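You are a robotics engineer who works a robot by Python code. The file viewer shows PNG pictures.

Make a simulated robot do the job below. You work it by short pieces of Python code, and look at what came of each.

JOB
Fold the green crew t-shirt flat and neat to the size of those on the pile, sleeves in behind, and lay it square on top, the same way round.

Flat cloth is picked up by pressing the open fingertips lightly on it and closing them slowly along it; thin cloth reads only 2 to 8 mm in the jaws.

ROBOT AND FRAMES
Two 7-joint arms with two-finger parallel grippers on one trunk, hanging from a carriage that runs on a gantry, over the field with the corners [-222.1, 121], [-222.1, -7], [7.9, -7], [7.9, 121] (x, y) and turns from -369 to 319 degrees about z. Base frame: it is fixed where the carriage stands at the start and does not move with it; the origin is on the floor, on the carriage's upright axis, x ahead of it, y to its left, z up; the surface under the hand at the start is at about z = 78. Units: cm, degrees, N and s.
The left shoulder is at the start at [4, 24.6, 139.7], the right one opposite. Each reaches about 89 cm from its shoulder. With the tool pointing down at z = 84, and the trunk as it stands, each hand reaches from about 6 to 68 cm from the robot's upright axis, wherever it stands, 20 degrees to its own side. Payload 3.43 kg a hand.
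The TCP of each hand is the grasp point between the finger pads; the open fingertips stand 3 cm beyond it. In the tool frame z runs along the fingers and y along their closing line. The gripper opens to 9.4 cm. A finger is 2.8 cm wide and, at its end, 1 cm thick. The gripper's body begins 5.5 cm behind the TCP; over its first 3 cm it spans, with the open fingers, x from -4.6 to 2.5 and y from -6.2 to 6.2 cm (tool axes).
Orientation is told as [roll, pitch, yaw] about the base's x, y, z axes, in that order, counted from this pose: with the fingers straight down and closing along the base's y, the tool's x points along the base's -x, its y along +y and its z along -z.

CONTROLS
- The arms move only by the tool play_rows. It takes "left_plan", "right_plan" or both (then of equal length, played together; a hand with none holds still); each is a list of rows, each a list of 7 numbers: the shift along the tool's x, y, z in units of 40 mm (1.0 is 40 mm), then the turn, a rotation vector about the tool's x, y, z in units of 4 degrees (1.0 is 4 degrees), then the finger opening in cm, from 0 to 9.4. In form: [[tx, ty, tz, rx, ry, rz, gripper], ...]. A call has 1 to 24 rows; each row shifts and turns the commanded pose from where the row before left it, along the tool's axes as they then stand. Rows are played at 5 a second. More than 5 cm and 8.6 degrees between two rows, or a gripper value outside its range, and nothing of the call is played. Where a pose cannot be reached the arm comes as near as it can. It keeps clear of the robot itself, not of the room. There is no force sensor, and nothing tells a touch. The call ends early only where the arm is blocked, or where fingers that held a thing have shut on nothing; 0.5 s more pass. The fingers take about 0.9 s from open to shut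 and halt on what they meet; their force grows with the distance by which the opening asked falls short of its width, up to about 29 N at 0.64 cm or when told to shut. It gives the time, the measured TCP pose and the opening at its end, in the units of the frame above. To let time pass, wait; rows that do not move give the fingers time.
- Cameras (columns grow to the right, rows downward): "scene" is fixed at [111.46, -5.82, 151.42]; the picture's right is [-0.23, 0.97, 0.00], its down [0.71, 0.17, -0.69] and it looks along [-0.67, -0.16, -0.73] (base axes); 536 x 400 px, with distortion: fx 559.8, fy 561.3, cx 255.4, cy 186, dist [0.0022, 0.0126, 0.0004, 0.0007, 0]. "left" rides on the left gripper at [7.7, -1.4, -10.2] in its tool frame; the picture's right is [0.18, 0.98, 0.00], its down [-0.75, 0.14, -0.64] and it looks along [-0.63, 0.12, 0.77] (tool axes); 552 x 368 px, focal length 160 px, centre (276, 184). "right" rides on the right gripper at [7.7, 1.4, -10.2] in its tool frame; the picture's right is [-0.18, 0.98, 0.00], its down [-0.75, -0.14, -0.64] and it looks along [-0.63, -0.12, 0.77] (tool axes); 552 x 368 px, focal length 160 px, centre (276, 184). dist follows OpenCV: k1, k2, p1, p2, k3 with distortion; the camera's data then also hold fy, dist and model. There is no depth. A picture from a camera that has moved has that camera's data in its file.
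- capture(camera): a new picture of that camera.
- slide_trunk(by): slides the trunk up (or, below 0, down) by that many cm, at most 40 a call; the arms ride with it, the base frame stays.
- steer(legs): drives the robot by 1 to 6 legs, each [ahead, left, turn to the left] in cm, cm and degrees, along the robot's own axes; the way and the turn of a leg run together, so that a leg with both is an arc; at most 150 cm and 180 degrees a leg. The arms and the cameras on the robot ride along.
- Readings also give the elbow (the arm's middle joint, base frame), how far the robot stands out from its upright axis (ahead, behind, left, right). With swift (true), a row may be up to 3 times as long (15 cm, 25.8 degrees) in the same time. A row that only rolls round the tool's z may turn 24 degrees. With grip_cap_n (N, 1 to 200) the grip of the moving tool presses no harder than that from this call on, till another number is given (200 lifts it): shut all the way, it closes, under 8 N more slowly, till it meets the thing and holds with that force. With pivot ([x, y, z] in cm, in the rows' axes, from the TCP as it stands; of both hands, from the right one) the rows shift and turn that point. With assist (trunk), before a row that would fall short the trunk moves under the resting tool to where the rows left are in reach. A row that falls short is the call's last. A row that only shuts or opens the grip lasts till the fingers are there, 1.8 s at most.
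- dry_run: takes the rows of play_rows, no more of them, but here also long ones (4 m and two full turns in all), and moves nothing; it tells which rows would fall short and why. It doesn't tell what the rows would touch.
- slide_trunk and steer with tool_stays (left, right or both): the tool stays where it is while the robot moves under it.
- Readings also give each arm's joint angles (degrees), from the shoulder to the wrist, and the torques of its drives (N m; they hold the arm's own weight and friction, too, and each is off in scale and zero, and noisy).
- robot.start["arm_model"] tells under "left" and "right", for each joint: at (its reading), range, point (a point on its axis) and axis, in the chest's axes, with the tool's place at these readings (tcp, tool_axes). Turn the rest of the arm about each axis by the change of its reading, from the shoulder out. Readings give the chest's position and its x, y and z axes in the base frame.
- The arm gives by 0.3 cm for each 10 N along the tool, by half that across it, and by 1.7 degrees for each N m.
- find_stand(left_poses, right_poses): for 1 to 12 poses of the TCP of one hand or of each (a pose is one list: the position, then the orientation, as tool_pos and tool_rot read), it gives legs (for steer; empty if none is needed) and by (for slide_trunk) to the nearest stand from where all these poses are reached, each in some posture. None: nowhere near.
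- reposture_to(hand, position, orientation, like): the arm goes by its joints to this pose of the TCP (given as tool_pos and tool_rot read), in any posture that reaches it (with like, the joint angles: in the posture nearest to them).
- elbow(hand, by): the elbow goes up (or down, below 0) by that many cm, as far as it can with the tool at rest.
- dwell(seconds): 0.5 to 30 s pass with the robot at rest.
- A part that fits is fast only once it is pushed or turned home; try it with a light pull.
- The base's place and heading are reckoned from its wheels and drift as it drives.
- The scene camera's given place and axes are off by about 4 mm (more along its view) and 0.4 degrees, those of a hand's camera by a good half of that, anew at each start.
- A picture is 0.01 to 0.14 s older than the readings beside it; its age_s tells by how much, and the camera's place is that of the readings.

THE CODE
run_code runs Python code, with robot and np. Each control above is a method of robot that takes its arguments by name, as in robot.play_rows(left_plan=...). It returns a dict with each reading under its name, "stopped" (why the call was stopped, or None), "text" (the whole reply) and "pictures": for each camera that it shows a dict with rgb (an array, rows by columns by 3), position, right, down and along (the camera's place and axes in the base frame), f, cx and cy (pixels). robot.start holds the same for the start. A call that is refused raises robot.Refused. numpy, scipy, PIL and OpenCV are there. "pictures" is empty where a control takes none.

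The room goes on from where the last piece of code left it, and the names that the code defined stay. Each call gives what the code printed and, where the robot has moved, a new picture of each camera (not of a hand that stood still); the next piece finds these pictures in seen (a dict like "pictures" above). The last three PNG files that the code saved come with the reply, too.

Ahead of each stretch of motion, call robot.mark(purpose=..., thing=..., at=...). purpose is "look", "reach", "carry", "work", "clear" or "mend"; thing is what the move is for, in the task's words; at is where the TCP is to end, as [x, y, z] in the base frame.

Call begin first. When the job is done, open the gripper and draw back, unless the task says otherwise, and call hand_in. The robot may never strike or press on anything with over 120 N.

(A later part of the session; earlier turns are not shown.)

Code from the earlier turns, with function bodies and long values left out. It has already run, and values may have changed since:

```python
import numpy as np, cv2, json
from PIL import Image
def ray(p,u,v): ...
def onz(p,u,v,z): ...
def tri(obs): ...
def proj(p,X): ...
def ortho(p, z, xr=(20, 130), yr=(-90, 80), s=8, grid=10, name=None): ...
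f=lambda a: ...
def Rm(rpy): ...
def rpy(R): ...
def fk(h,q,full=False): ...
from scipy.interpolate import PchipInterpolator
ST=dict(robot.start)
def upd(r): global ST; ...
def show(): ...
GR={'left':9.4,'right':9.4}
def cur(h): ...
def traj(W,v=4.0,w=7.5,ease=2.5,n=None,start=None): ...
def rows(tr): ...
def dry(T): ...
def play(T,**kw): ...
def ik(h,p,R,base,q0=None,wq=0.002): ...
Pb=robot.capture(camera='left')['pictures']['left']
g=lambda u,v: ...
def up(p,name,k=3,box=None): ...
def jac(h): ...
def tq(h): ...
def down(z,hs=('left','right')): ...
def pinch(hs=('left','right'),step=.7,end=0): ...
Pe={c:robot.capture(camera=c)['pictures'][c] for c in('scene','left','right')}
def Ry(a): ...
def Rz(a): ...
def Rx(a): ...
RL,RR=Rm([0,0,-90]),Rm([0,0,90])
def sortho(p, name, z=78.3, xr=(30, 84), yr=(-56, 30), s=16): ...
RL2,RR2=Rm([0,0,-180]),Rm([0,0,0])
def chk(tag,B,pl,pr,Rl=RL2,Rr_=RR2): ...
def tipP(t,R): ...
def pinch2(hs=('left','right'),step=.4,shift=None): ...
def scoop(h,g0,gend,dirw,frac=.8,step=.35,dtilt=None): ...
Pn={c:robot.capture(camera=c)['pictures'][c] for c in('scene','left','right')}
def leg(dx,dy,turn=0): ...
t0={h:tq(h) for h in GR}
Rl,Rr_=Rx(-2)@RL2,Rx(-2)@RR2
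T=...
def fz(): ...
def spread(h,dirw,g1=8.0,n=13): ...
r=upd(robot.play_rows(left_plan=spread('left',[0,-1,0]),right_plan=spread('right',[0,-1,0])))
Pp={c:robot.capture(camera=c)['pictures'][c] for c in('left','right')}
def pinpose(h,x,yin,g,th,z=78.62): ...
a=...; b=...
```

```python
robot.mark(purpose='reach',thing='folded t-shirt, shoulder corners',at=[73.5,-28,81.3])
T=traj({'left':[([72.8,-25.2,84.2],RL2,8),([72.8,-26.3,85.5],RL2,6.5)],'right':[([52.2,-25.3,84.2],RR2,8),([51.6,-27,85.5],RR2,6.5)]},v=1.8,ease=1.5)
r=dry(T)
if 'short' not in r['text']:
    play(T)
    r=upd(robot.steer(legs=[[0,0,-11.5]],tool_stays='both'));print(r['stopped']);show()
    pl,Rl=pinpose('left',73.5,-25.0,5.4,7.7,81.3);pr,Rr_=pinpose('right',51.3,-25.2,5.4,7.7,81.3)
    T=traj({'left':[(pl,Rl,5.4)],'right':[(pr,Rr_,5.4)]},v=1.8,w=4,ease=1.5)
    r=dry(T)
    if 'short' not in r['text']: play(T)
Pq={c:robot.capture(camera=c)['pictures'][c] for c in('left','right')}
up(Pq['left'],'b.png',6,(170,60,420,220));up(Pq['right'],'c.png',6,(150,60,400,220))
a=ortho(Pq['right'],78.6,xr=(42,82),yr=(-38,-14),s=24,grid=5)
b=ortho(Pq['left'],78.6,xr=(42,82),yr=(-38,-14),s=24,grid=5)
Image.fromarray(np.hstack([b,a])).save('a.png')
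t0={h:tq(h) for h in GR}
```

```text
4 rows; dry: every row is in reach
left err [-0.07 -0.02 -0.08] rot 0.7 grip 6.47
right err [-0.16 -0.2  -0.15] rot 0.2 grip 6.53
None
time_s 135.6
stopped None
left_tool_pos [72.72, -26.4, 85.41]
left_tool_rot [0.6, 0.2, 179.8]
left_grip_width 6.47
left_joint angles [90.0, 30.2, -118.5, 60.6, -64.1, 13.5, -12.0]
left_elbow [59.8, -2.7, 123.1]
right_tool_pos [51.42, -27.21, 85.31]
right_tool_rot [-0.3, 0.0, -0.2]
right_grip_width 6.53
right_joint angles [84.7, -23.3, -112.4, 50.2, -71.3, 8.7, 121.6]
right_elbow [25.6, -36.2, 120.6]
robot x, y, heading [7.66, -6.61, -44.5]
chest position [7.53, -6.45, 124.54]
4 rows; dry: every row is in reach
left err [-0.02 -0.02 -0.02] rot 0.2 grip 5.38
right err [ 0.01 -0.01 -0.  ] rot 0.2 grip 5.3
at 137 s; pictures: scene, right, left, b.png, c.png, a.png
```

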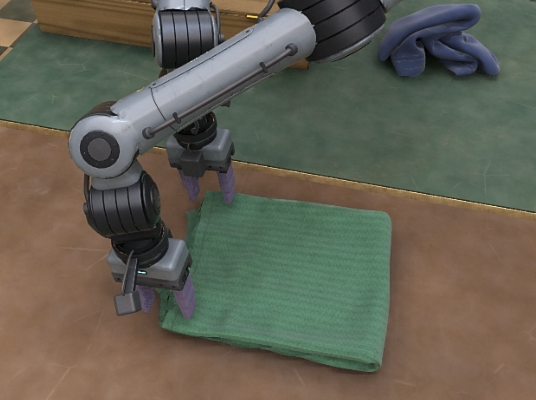

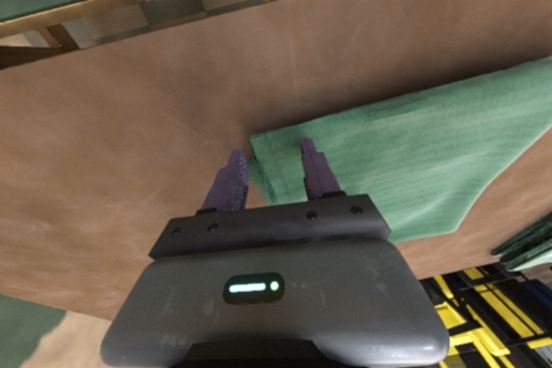

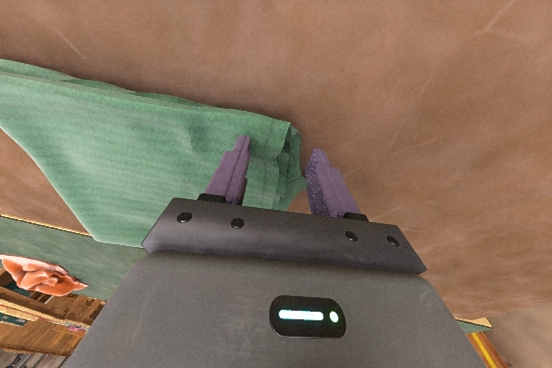

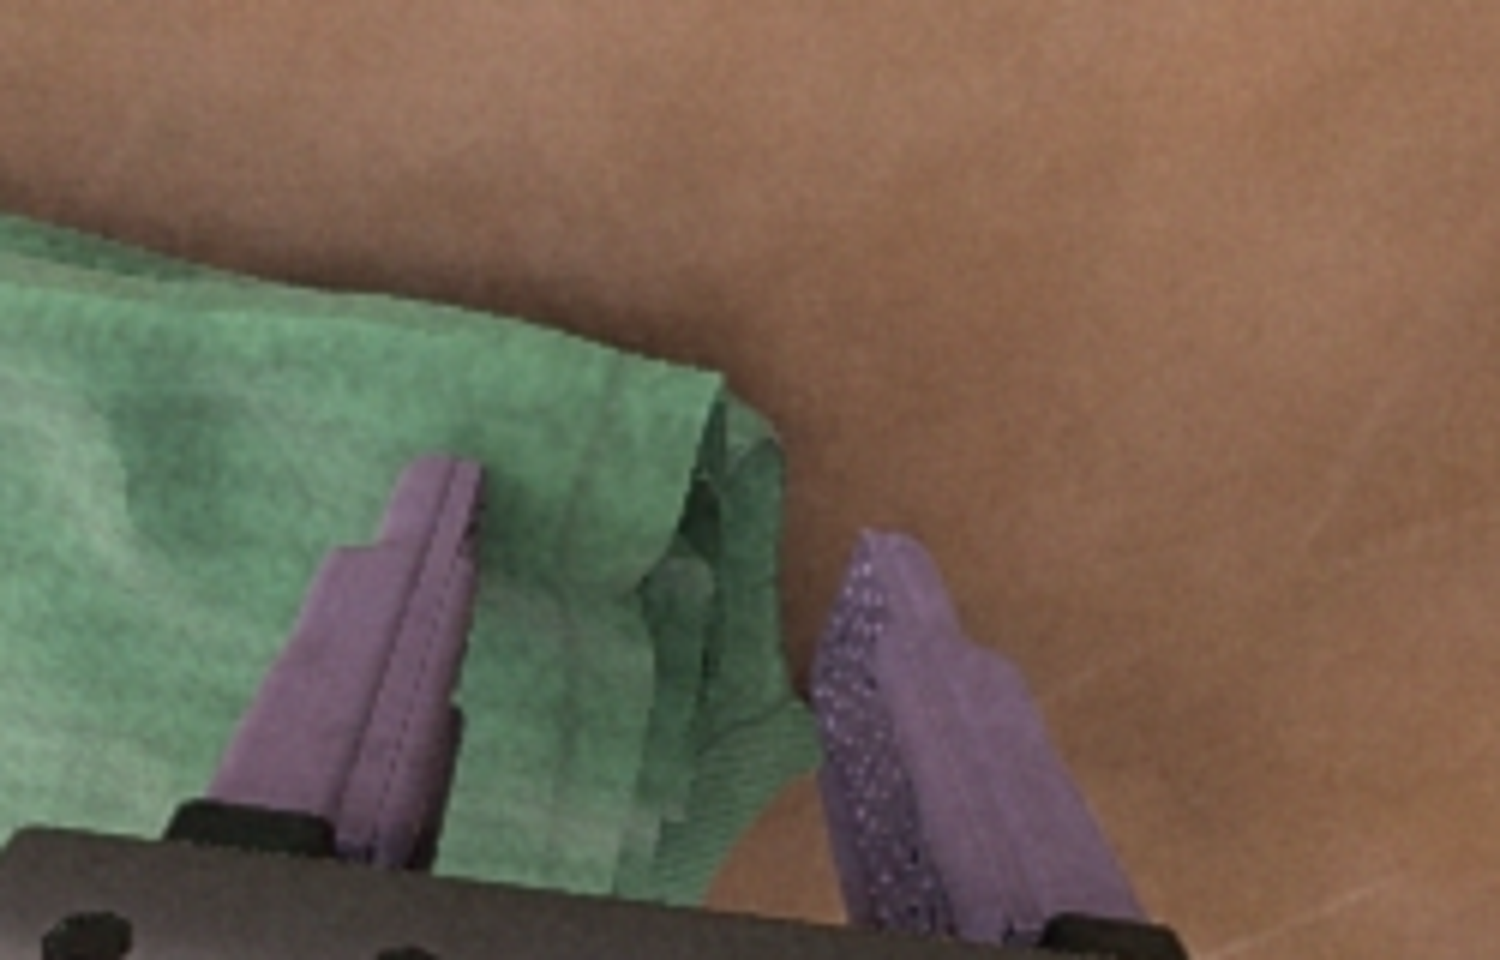

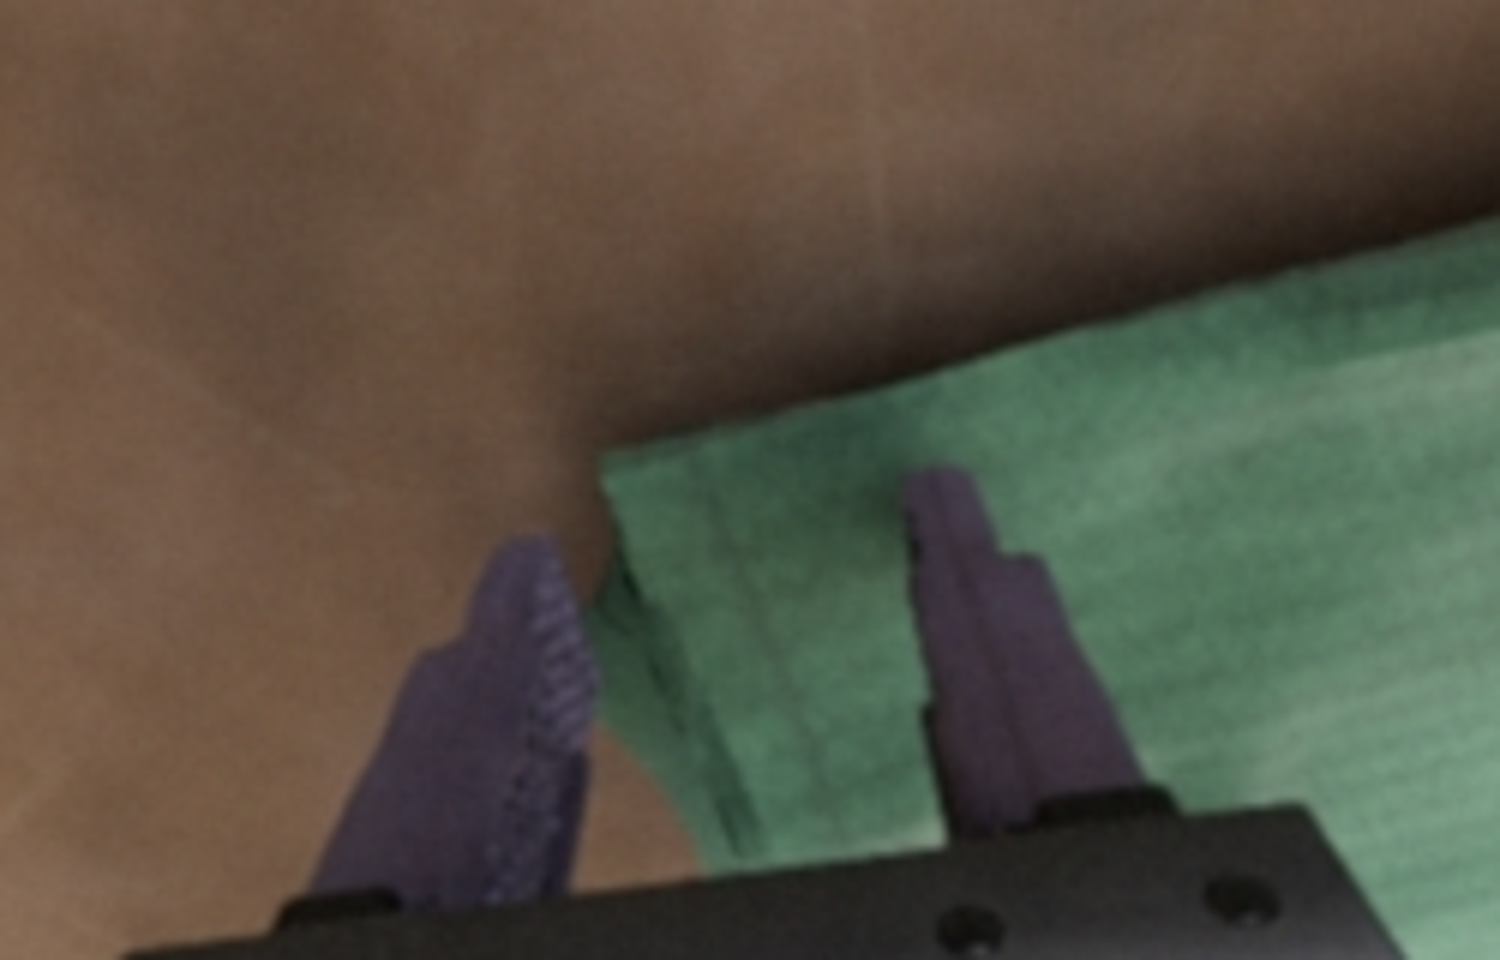

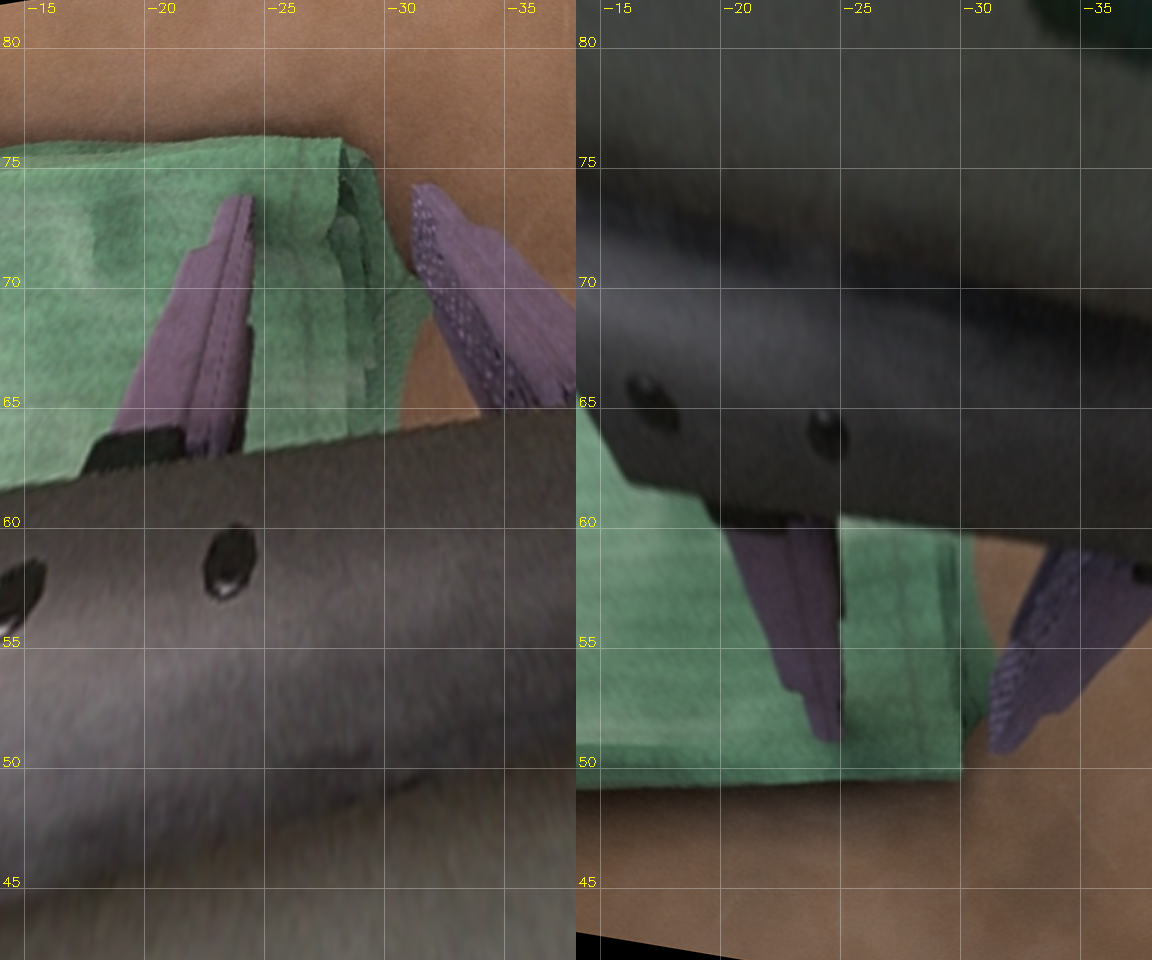

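```python
robot.mark(purpose='work',thing='folded t-shirt, pinch the shoulder corners through all layers',at=[73.5,-26.6,81.5])
G0=5.7;spec={'left':(73.6,-24.8),'right':(51.3,-25.15)}
thf=lambda g_:min(15,np.degrees(np.arcsin(.80/(g_+.7))))
T=traj({h:[(*pinpose(h,*spec[h],G0,thf(G0),78.6),G0)] for h in spec},v=1.0,ease=2)
T2={h:[T[h][-1]]+[(*pinpose(h,*spec[h],g_,thf(g_),78.6),g_) for g_ in np.linspace(G0,2.0,12)[1:]] for h in spec}
for h in spec:
    p,R=pinpose(h,*spec[h],1.6,15,78.6);T2[h]+=[(p,R,1.5),(p+[0,0.05,0.05],R,0),(p+[0,0.05,0.05],R,0)]
r=dry({h:T[h]+T2[h][1:] for h in T})
if 'short' not in r['text']:
    play(T);fz()
    Pq={c:robot.capture(camera=c)['pictures'][c] for c in('left','right')}
    play(T2);fz()
    Pr={c:robot.capture(camera=c)['pictures'][c] for c in('left','right')}
    for c,n,bx in(('left','b.png',(210,90,360,210)),('right','c.png',(200,90,350,210))):
        im=np.hstack([P_[c]['rgb'][bx[1]:bx[3],bx[0]:bx[2]] for P_ in(Pq,Pr)]);Image.fromarray(im).resize((im.shape[1]*6,im.shape[0]*6),Image.BICUBIC).save(n)
```

```text
19 rows; dry: every row is in reach
left err [ 0.   -0.04  0.26] rot 0.2 grip 5.67
right err [0.04 0.   0.28] rot 0.5 grip 5.6
left [ 73.6  -28.04  81.48] 5.67 Fz 6.4
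right [ 51.34 -28.35  81.5 ] 5.6 Fz 5.3
STOPPED stopped in row 12 (left hand): the held thing left the tool; the commanded pose is now the measured one time_s: 141.8
left_tool_pos: [73.6, -26.65, 81.79]
left_tool_rot: [-13.9, 0.0, 179.9]
left_grip_width: 1.38
left_joint angles: [79.9, 4.4, -143.0, 21.0, -70.3, 39.2, -20.6]
left_joint torques: [22.7, 1.37, 1.07, -4.78, -0.11, -0.18, -0.07]
left_elbow: [51.7, -14.3, 116.2]
right_tool_pos: [51.53, -26.91, 81.79]
right_tool_rot: [14.9, -0.3, 0.2]
right_grip_width: 1.4
right_joint angles: [78.0, -18.9, -110.0, 44.8, -64.7, 16.9, 112.5]
right_joint torques: [18.37, -3.15, 5.69, -0.75, -0.1, 0.37, 0.08]
right_elbow: [24.3, -38.2, 117.1]
left joints allow a turn about the tool's z of: [160.0, -190.0]
right joints allow a turn about the tool's z of: [80.0, -310.0]
trunk travel left (down, up): [-39.9, 38.2]
robot x, y, heading: [7.66, -6.61, -44.5]
stands out: [70.0, 9.0, 39.0, 32.0]
chest position: [7.59, -6.5, 124.62]
chest axes: [[0.7135, -0.7007, 0.0007], [0.7007, 0.7135, 0.0001], [-0.0006, 0.0004, 1.0]]
stopped in row 12 (left hand): the held thing left the tool; the commanded pose is now the measured one
left err [ 0.   -0.35  0.45] rot 1.1 grip 1.38
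right err [ 0.23 -0.26  0.45] rot 0.4 grip 1.4
left [ 73.6  -26.65  81.79] 1.38 Fz 2.7
right [ 51.53 -26.91  81.79] 1.4 Fz 3.5
at 142 s; pictures: scene, right, left, b.png, c.png
```

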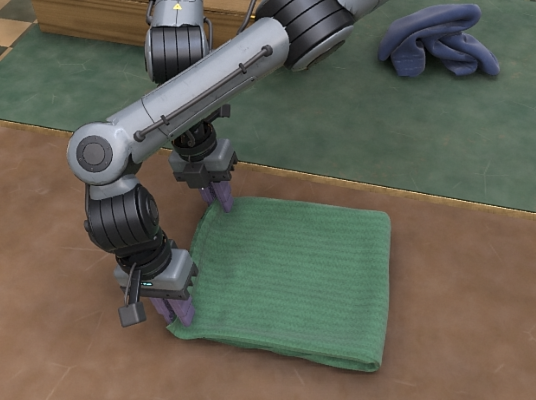

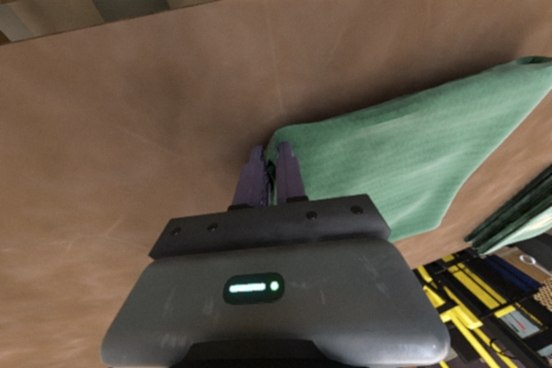

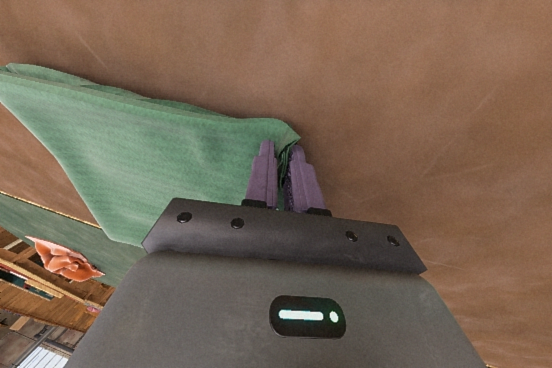

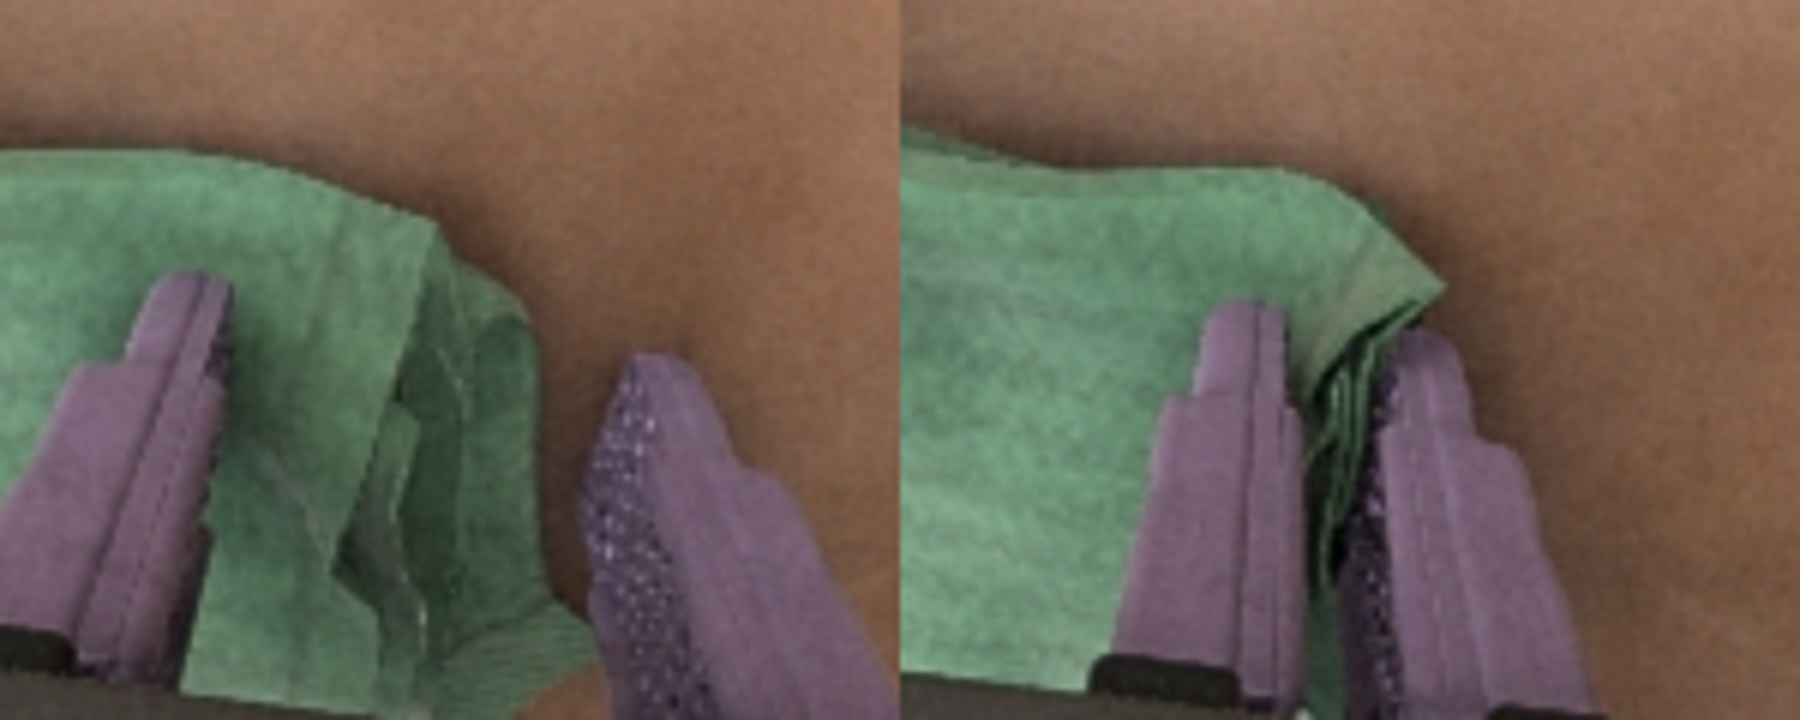

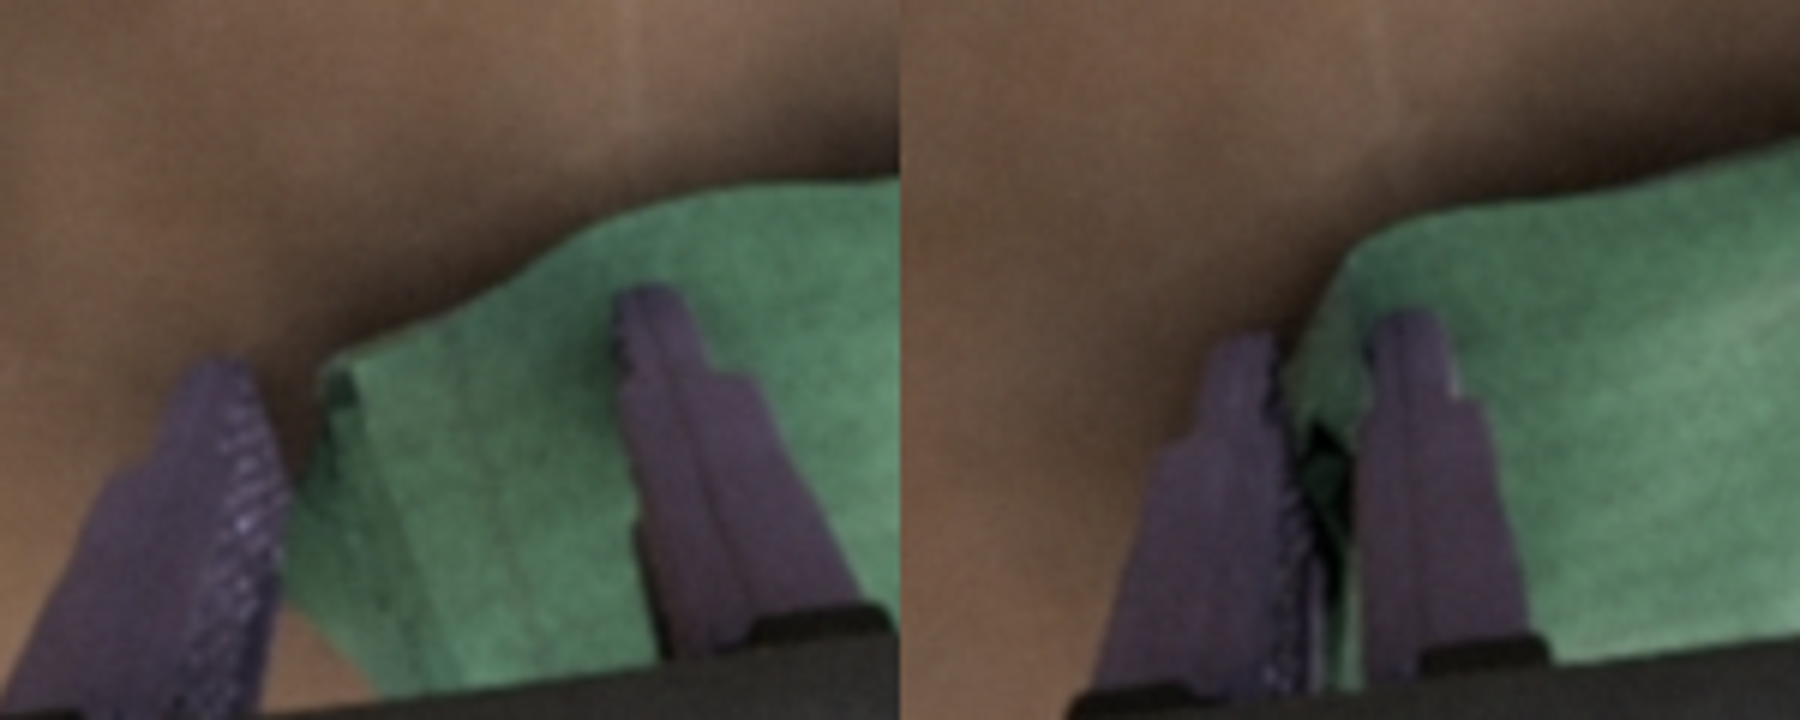

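```python
r=upd(robot.play_rows(left_plan=[[0,0,0,0,0,0,0]],right_plan=[[0,0,0,0,0,0,0]]));GR.update(left=0,right=0)
print(r['stopped']);fz()
Pr={c:robot.capture(camera=c)['pictures'][c] for c in('scene','left','right')}
up(Pr['left'],'b.png',9,(210,90,360,210));up(Pr['right'],'c.png',9,(200,90,350,210))
sortho(Pr['scene'],'a.png',xr=(38,84),yr=(-40,20),s=22)
```

```text
None
left [ 73.59 -26.6   81.87] 0.9 Fz 4.5
right [ 51.6  -26.78  81.89] 0.85 Fz 6.7
at 148 s; pictures: scene, right, left, b.png, c.png, a.png
```

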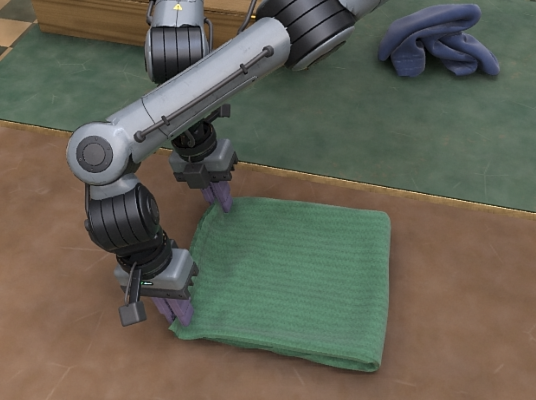

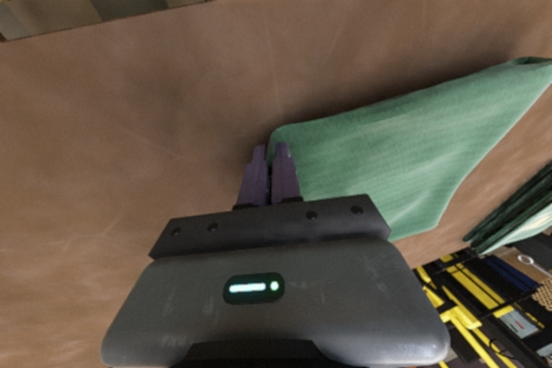

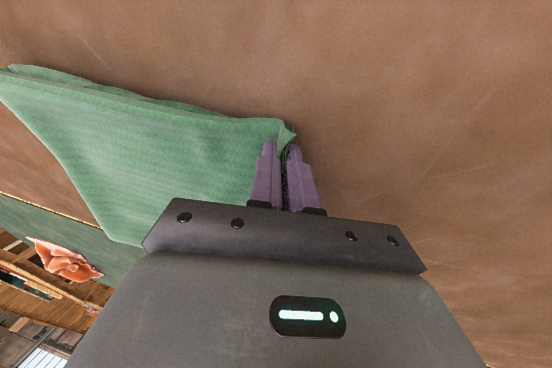

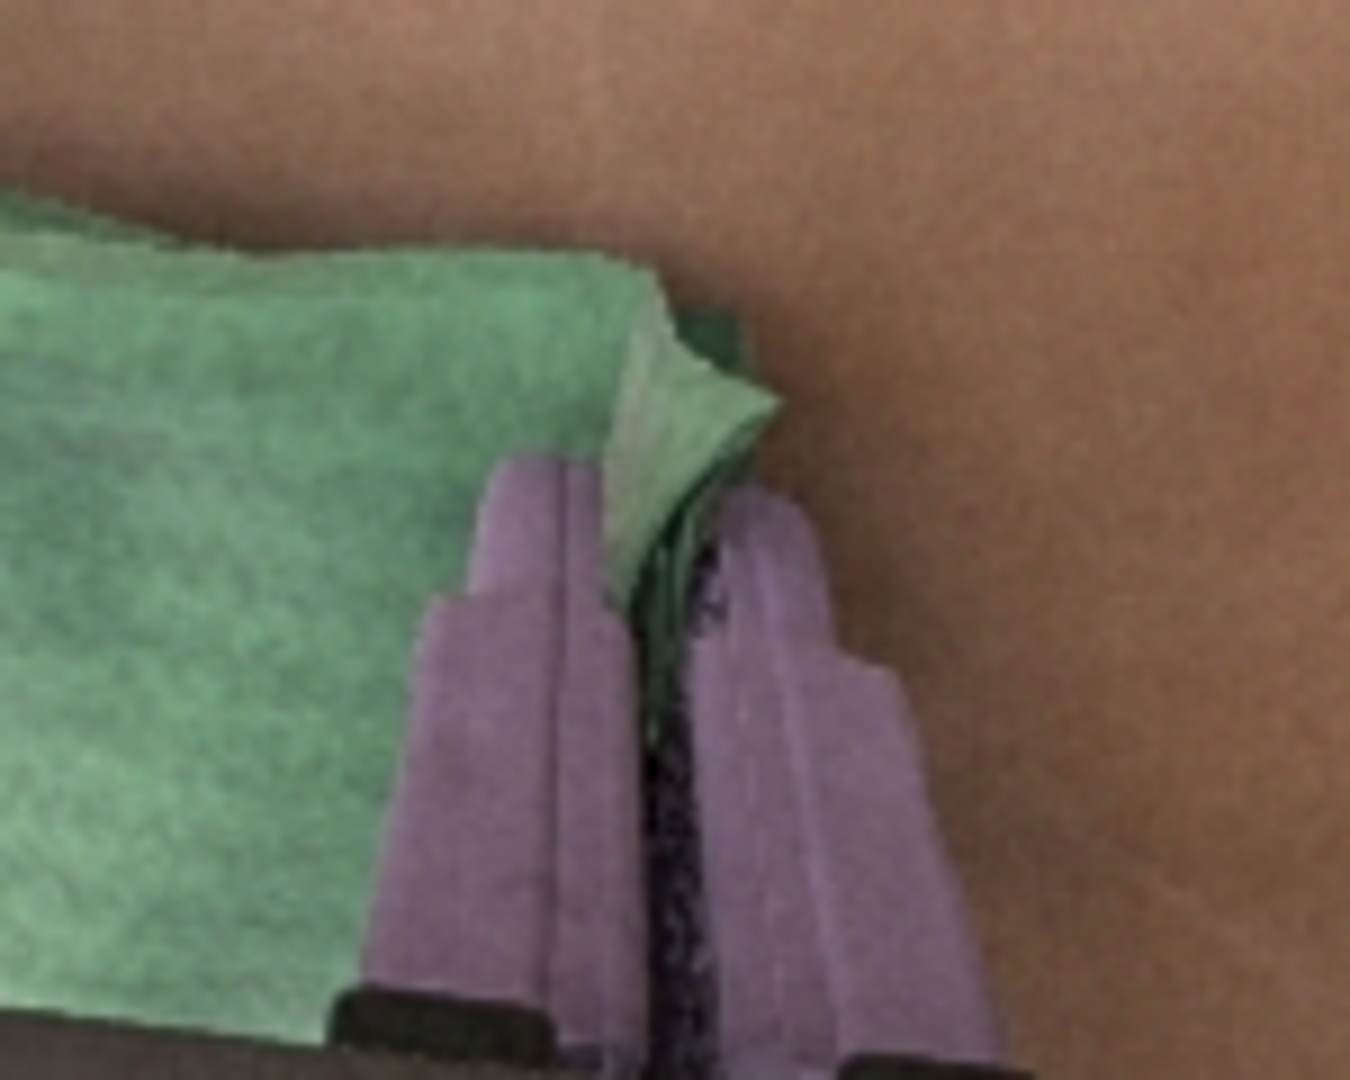

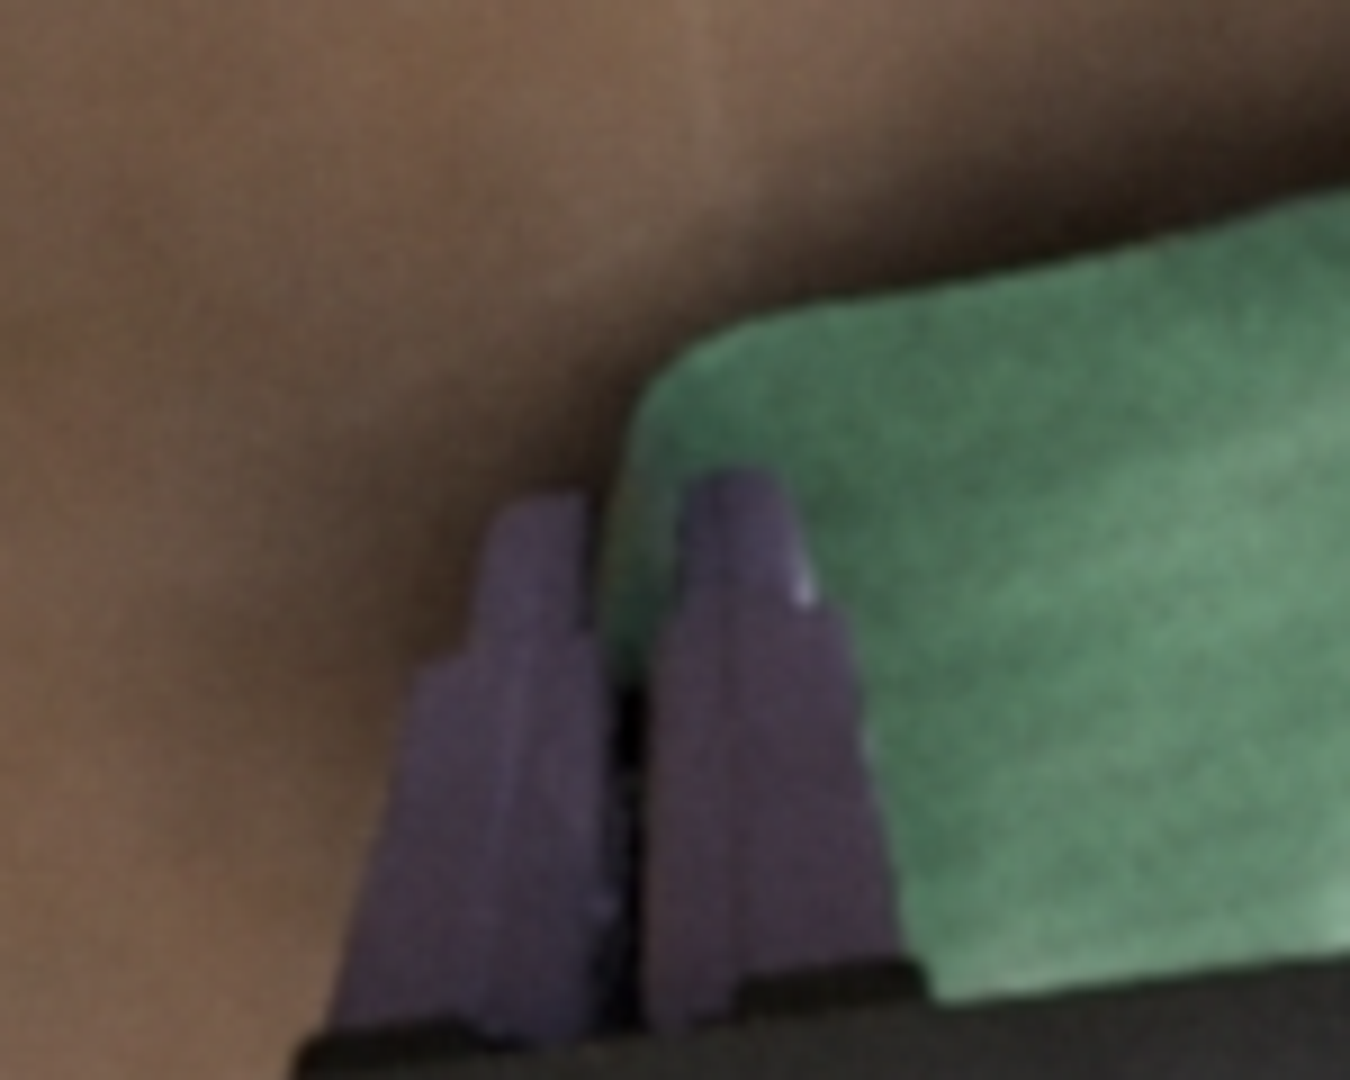

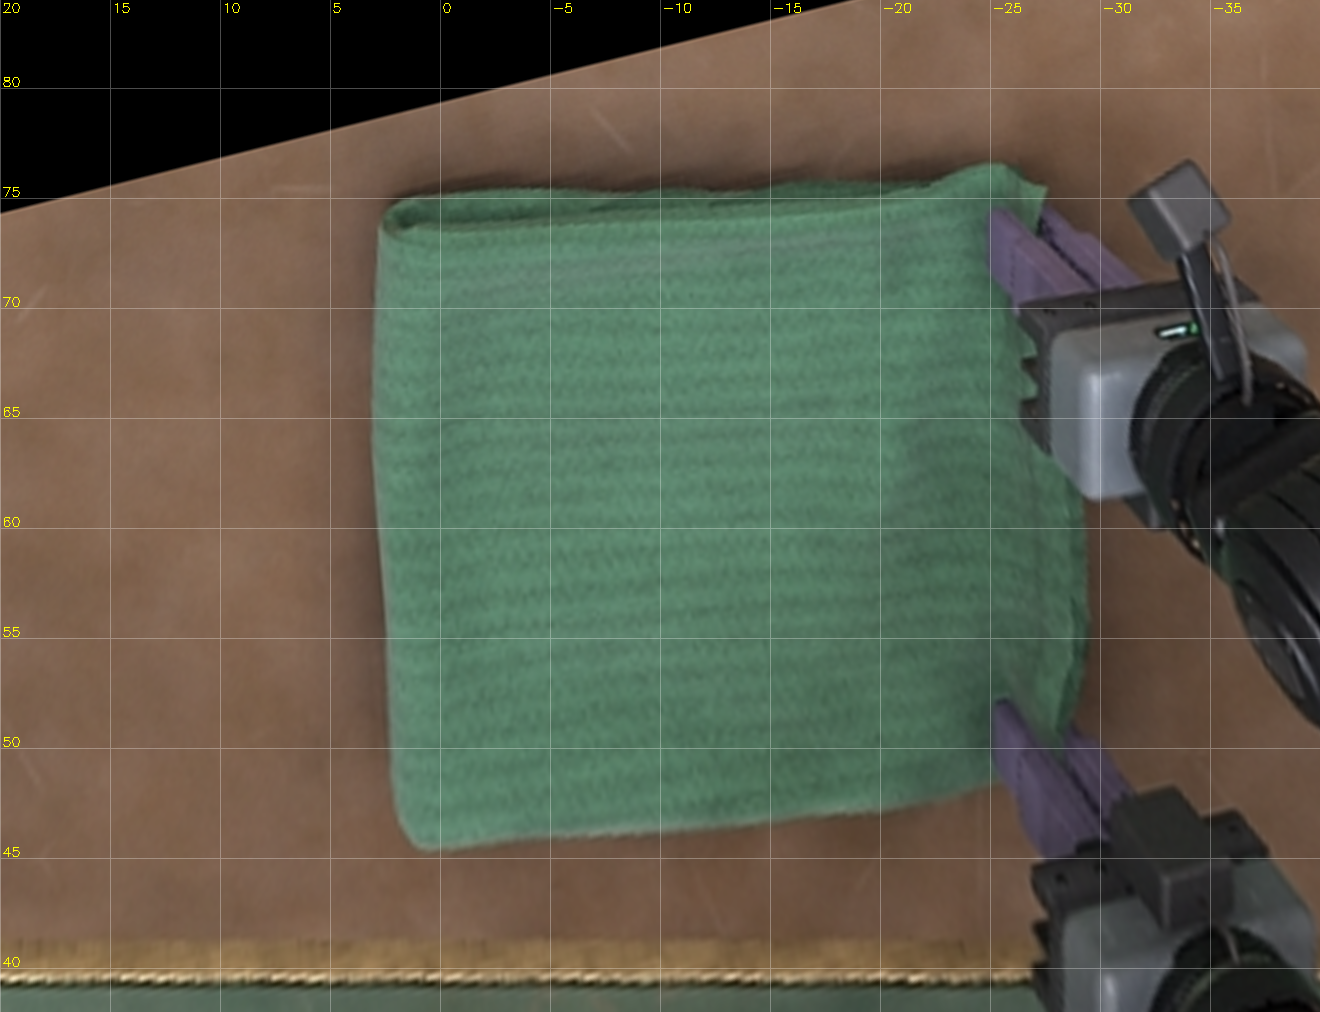

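```python
def pair(c,phi,th,a=11.3,b=10.8):
    v=np.array([-np.sin(np.radians(phi)),np.cos(np.radians(phi)),0]);M=Rz(phi)@Ry(-th)
    Rl,Rr_=M@RL,M@RR
    return {'left':(np.array(c,float)+a*v-3*Rl[:,2],Rl),'right':(np.array(c,float)-b*v-3*Rr_[:,2],Rr_)}
def ptraj(K,v=3.0,w=6.5,ease=3,g=None,m=8):
    K=np.array(K,float);d=np.maximum(np.linalg.norm(np.diff(K[:,:3],axis=0),axis=1)/v,np.abs(np.diff(K[:,3:5],axis=0)).max(1)/w);t=np.r_[0,np.cumsum(d)]
    Q=PchipInterpolator(t,K)(np.linspace(0,t[-1],m*(len(K)-1)+1))
    p0=pair(Q[0,:3],Q[0,3],Q[0,4]);off={h:cur(h)[0]-p0[h][0] for h in p0};W={'left':[],'right':[]}
    for i,q in enumerate(Q[1:],1):
        p=pair(q[:3],q[3],q[4]);k=max(0,1-i/m)
        for h in W: W[h].append((p[h][0]+k*off[h],p[h][1],g))
    return traj(W,v=v,w=w,ease=ease)
T=ptraj([[62.3,-25.95,79,-90,-14.5],[62.3,-28.5,90,-90,-5],[62,-35,104,-84,15],[60.5,-42,117,-44.5,45]],v=3.2)
r=dry(T)
ims=[]
for P_ in(Pb,Pn['left'],Pe['left']):
    ims.append(ortho(P_,83.8,xr=(62,112),yr=(27,67),s=14,grid=5))
Image.fromarray(np.hstack(ims)).save('a.png')
up(Pn['left'],'b.png',8,(140,0,330,110));up(Pb,'c.png',8,(220,0,390,170))
```

```text
19 rows; dry: every row is in reach
at 148 s; pictures: scene, a.png, b.png, c.png
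```

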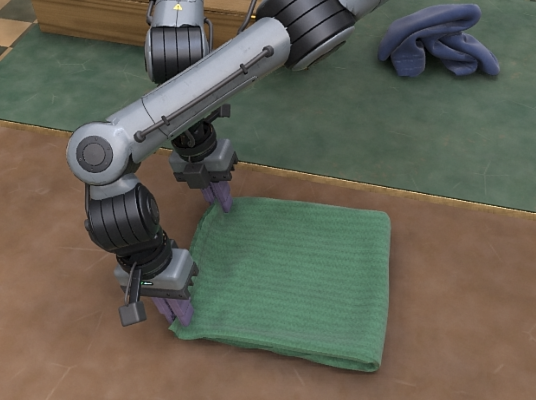

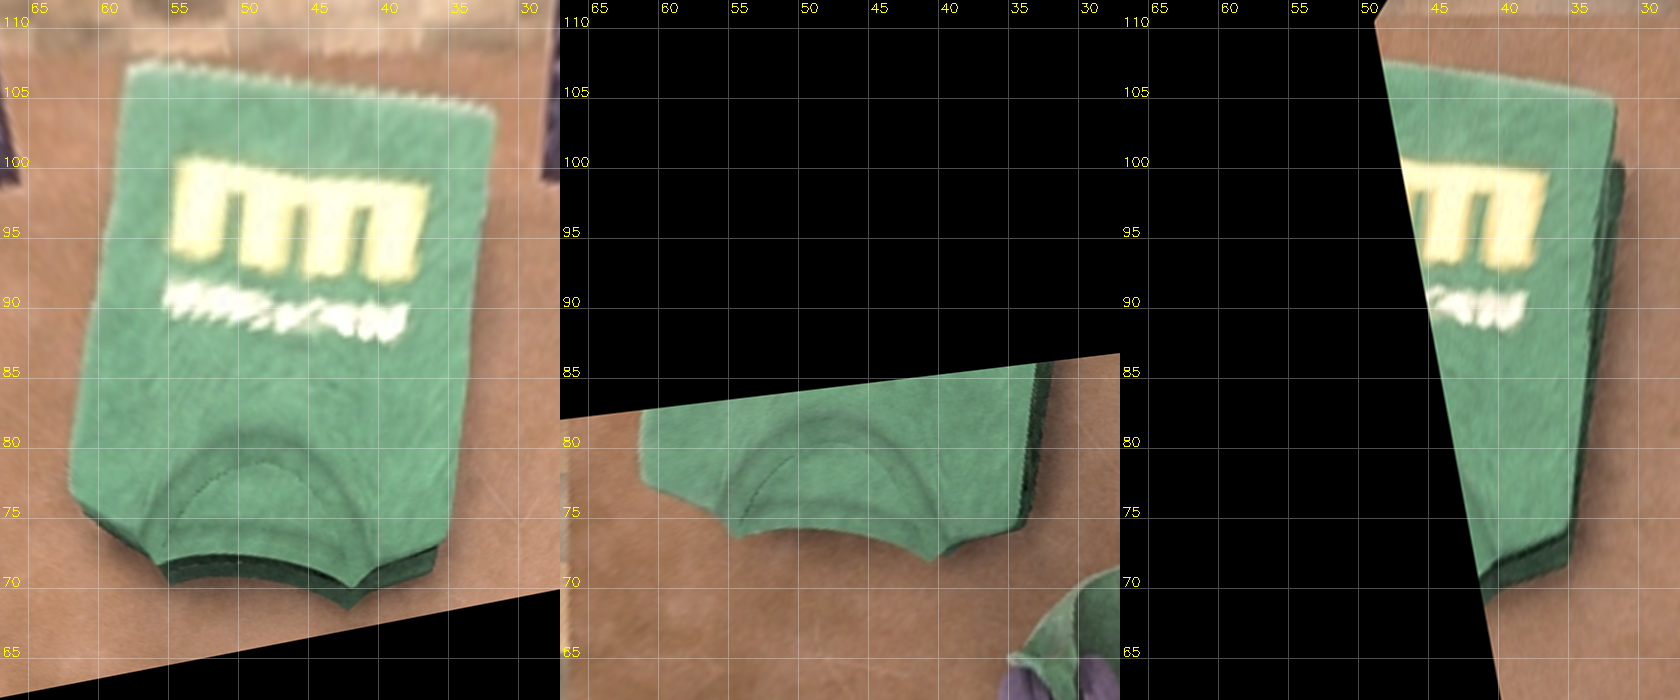

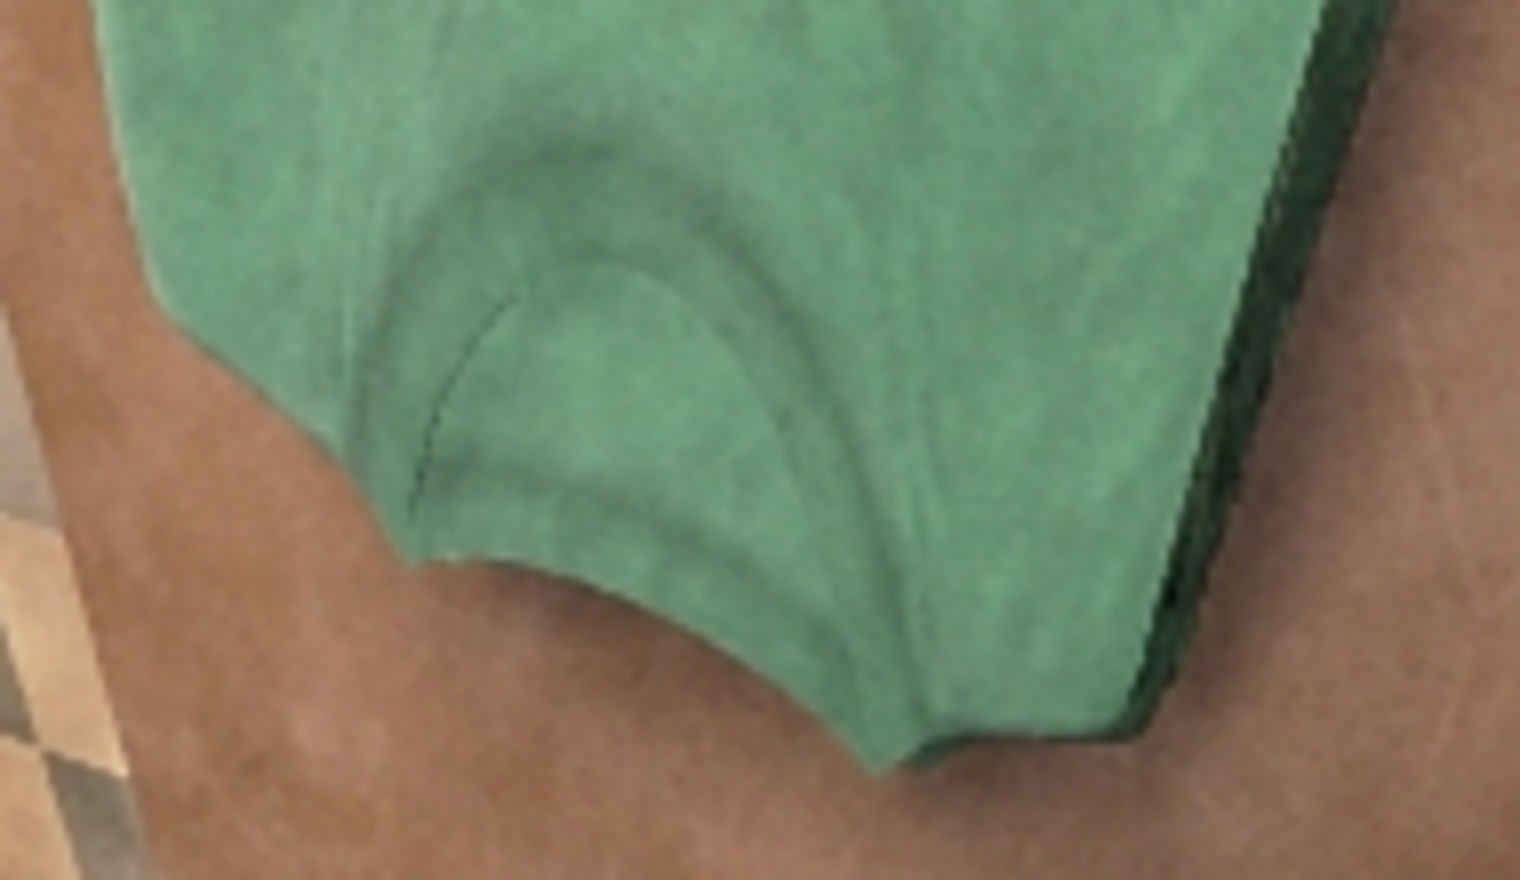

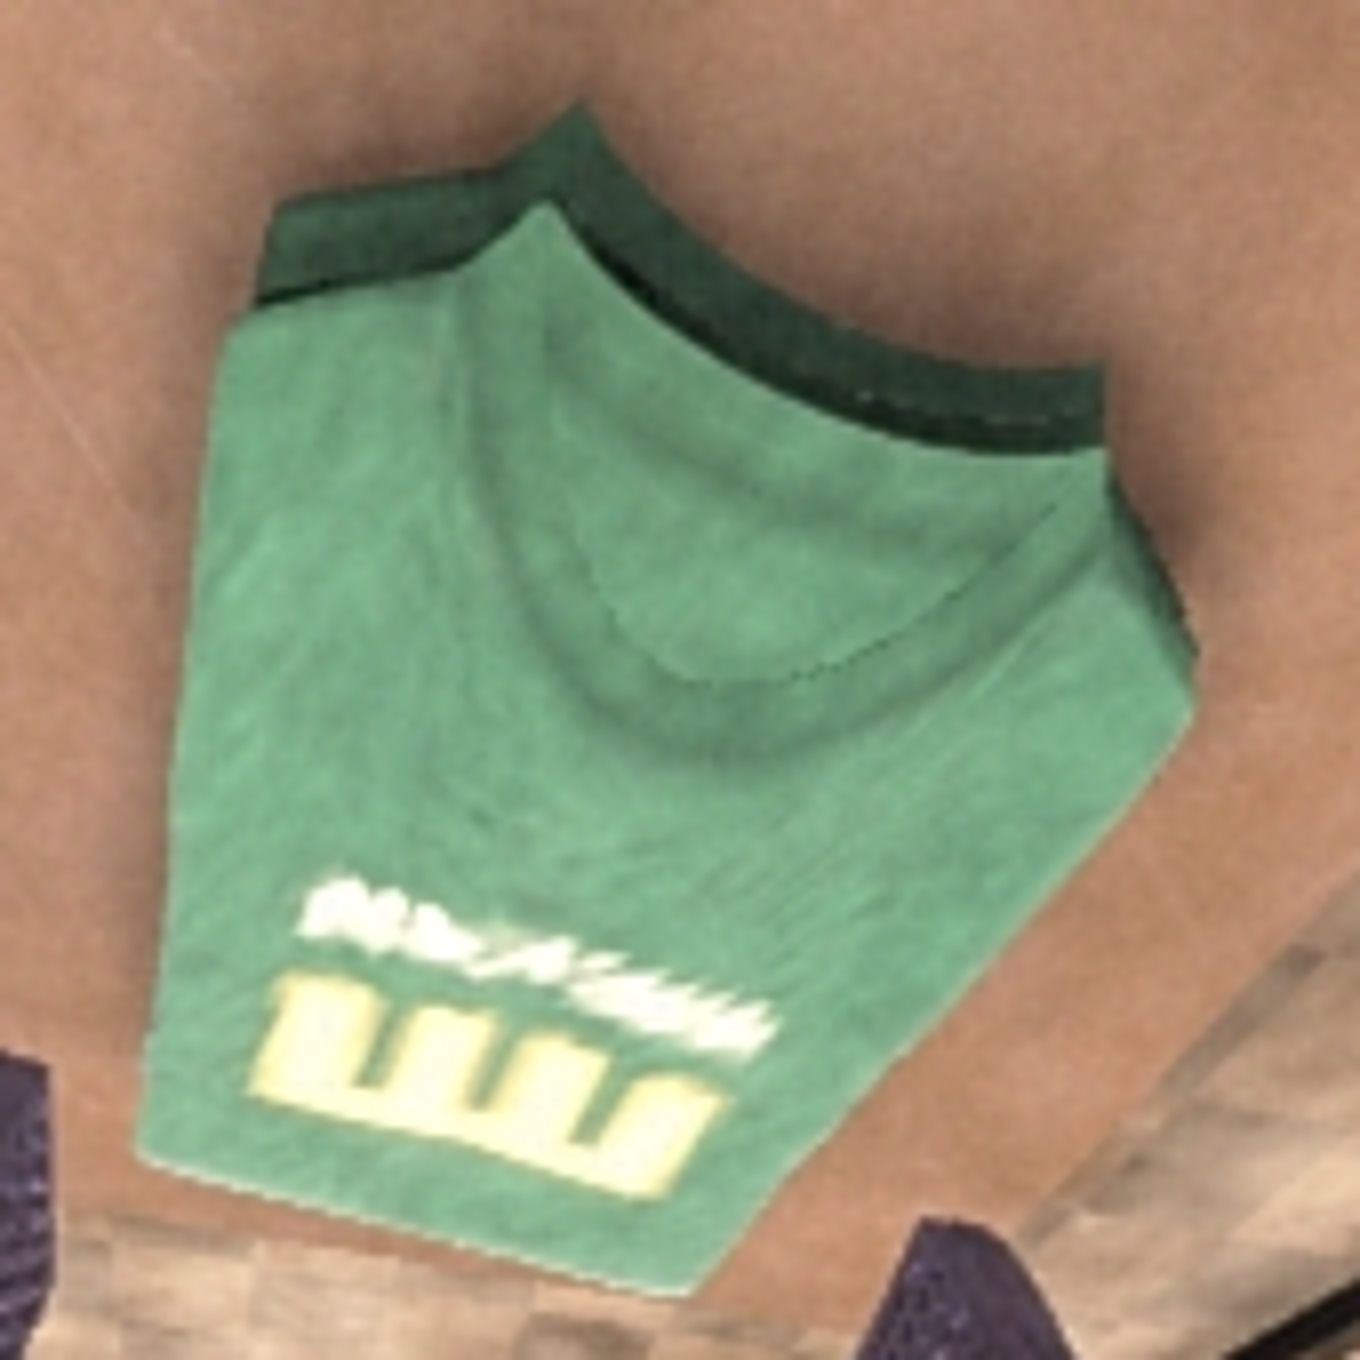

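```python
robot.mark(purpose='carry',thing='folded t-shirt',at=[67,-35.5,119])
play(T);show()
Ps={c:robot.capture(camera=c)['pictures'][c] for c in('scene','left','right')}
up(Ps['scene'],'a.png',4,(0,0,330,330));up(Ps['left'],'b.png',4,(100,0,552,300));up(Ps['right'],'c.png',4,(0,0,452,300))
```

```text
left err [-0.01  0.04 -0.28] rot 0.2 grip 0.82
right err [-0.29  0.25 -0.22] rot 0.6 grip 0.75
time_s 152.0
stopped None
left_tool_pos [66.9, -32.41, 118.84]
left_tool_rot [45.0, 0.0, -134.3]
left_grip_width 0.82
left_joint angles [115.0, 47.1, -96.7, 107.6, -73.5, -19.3, 58.6]
left_elbow [60.0, 8.3, 135.0]
right_tool_pos [51.13, -47.97, 118.9]
right_tool_rot [-45.4, 0.4, 45.2]
right_grip_width 0.75
right_joint angles [136.1, 0.7, -124.0, 93.9, -56.5, -1.6, 92.6]
right_elbow [12.4, -42.6, 147.8]
robot x, y, heading [7.66, -6.61, -44.5]
chest position [7.52, -6.45, 124.63]
at 153 s; pictures: scene, right, left, a.png, b.png, c.png
```

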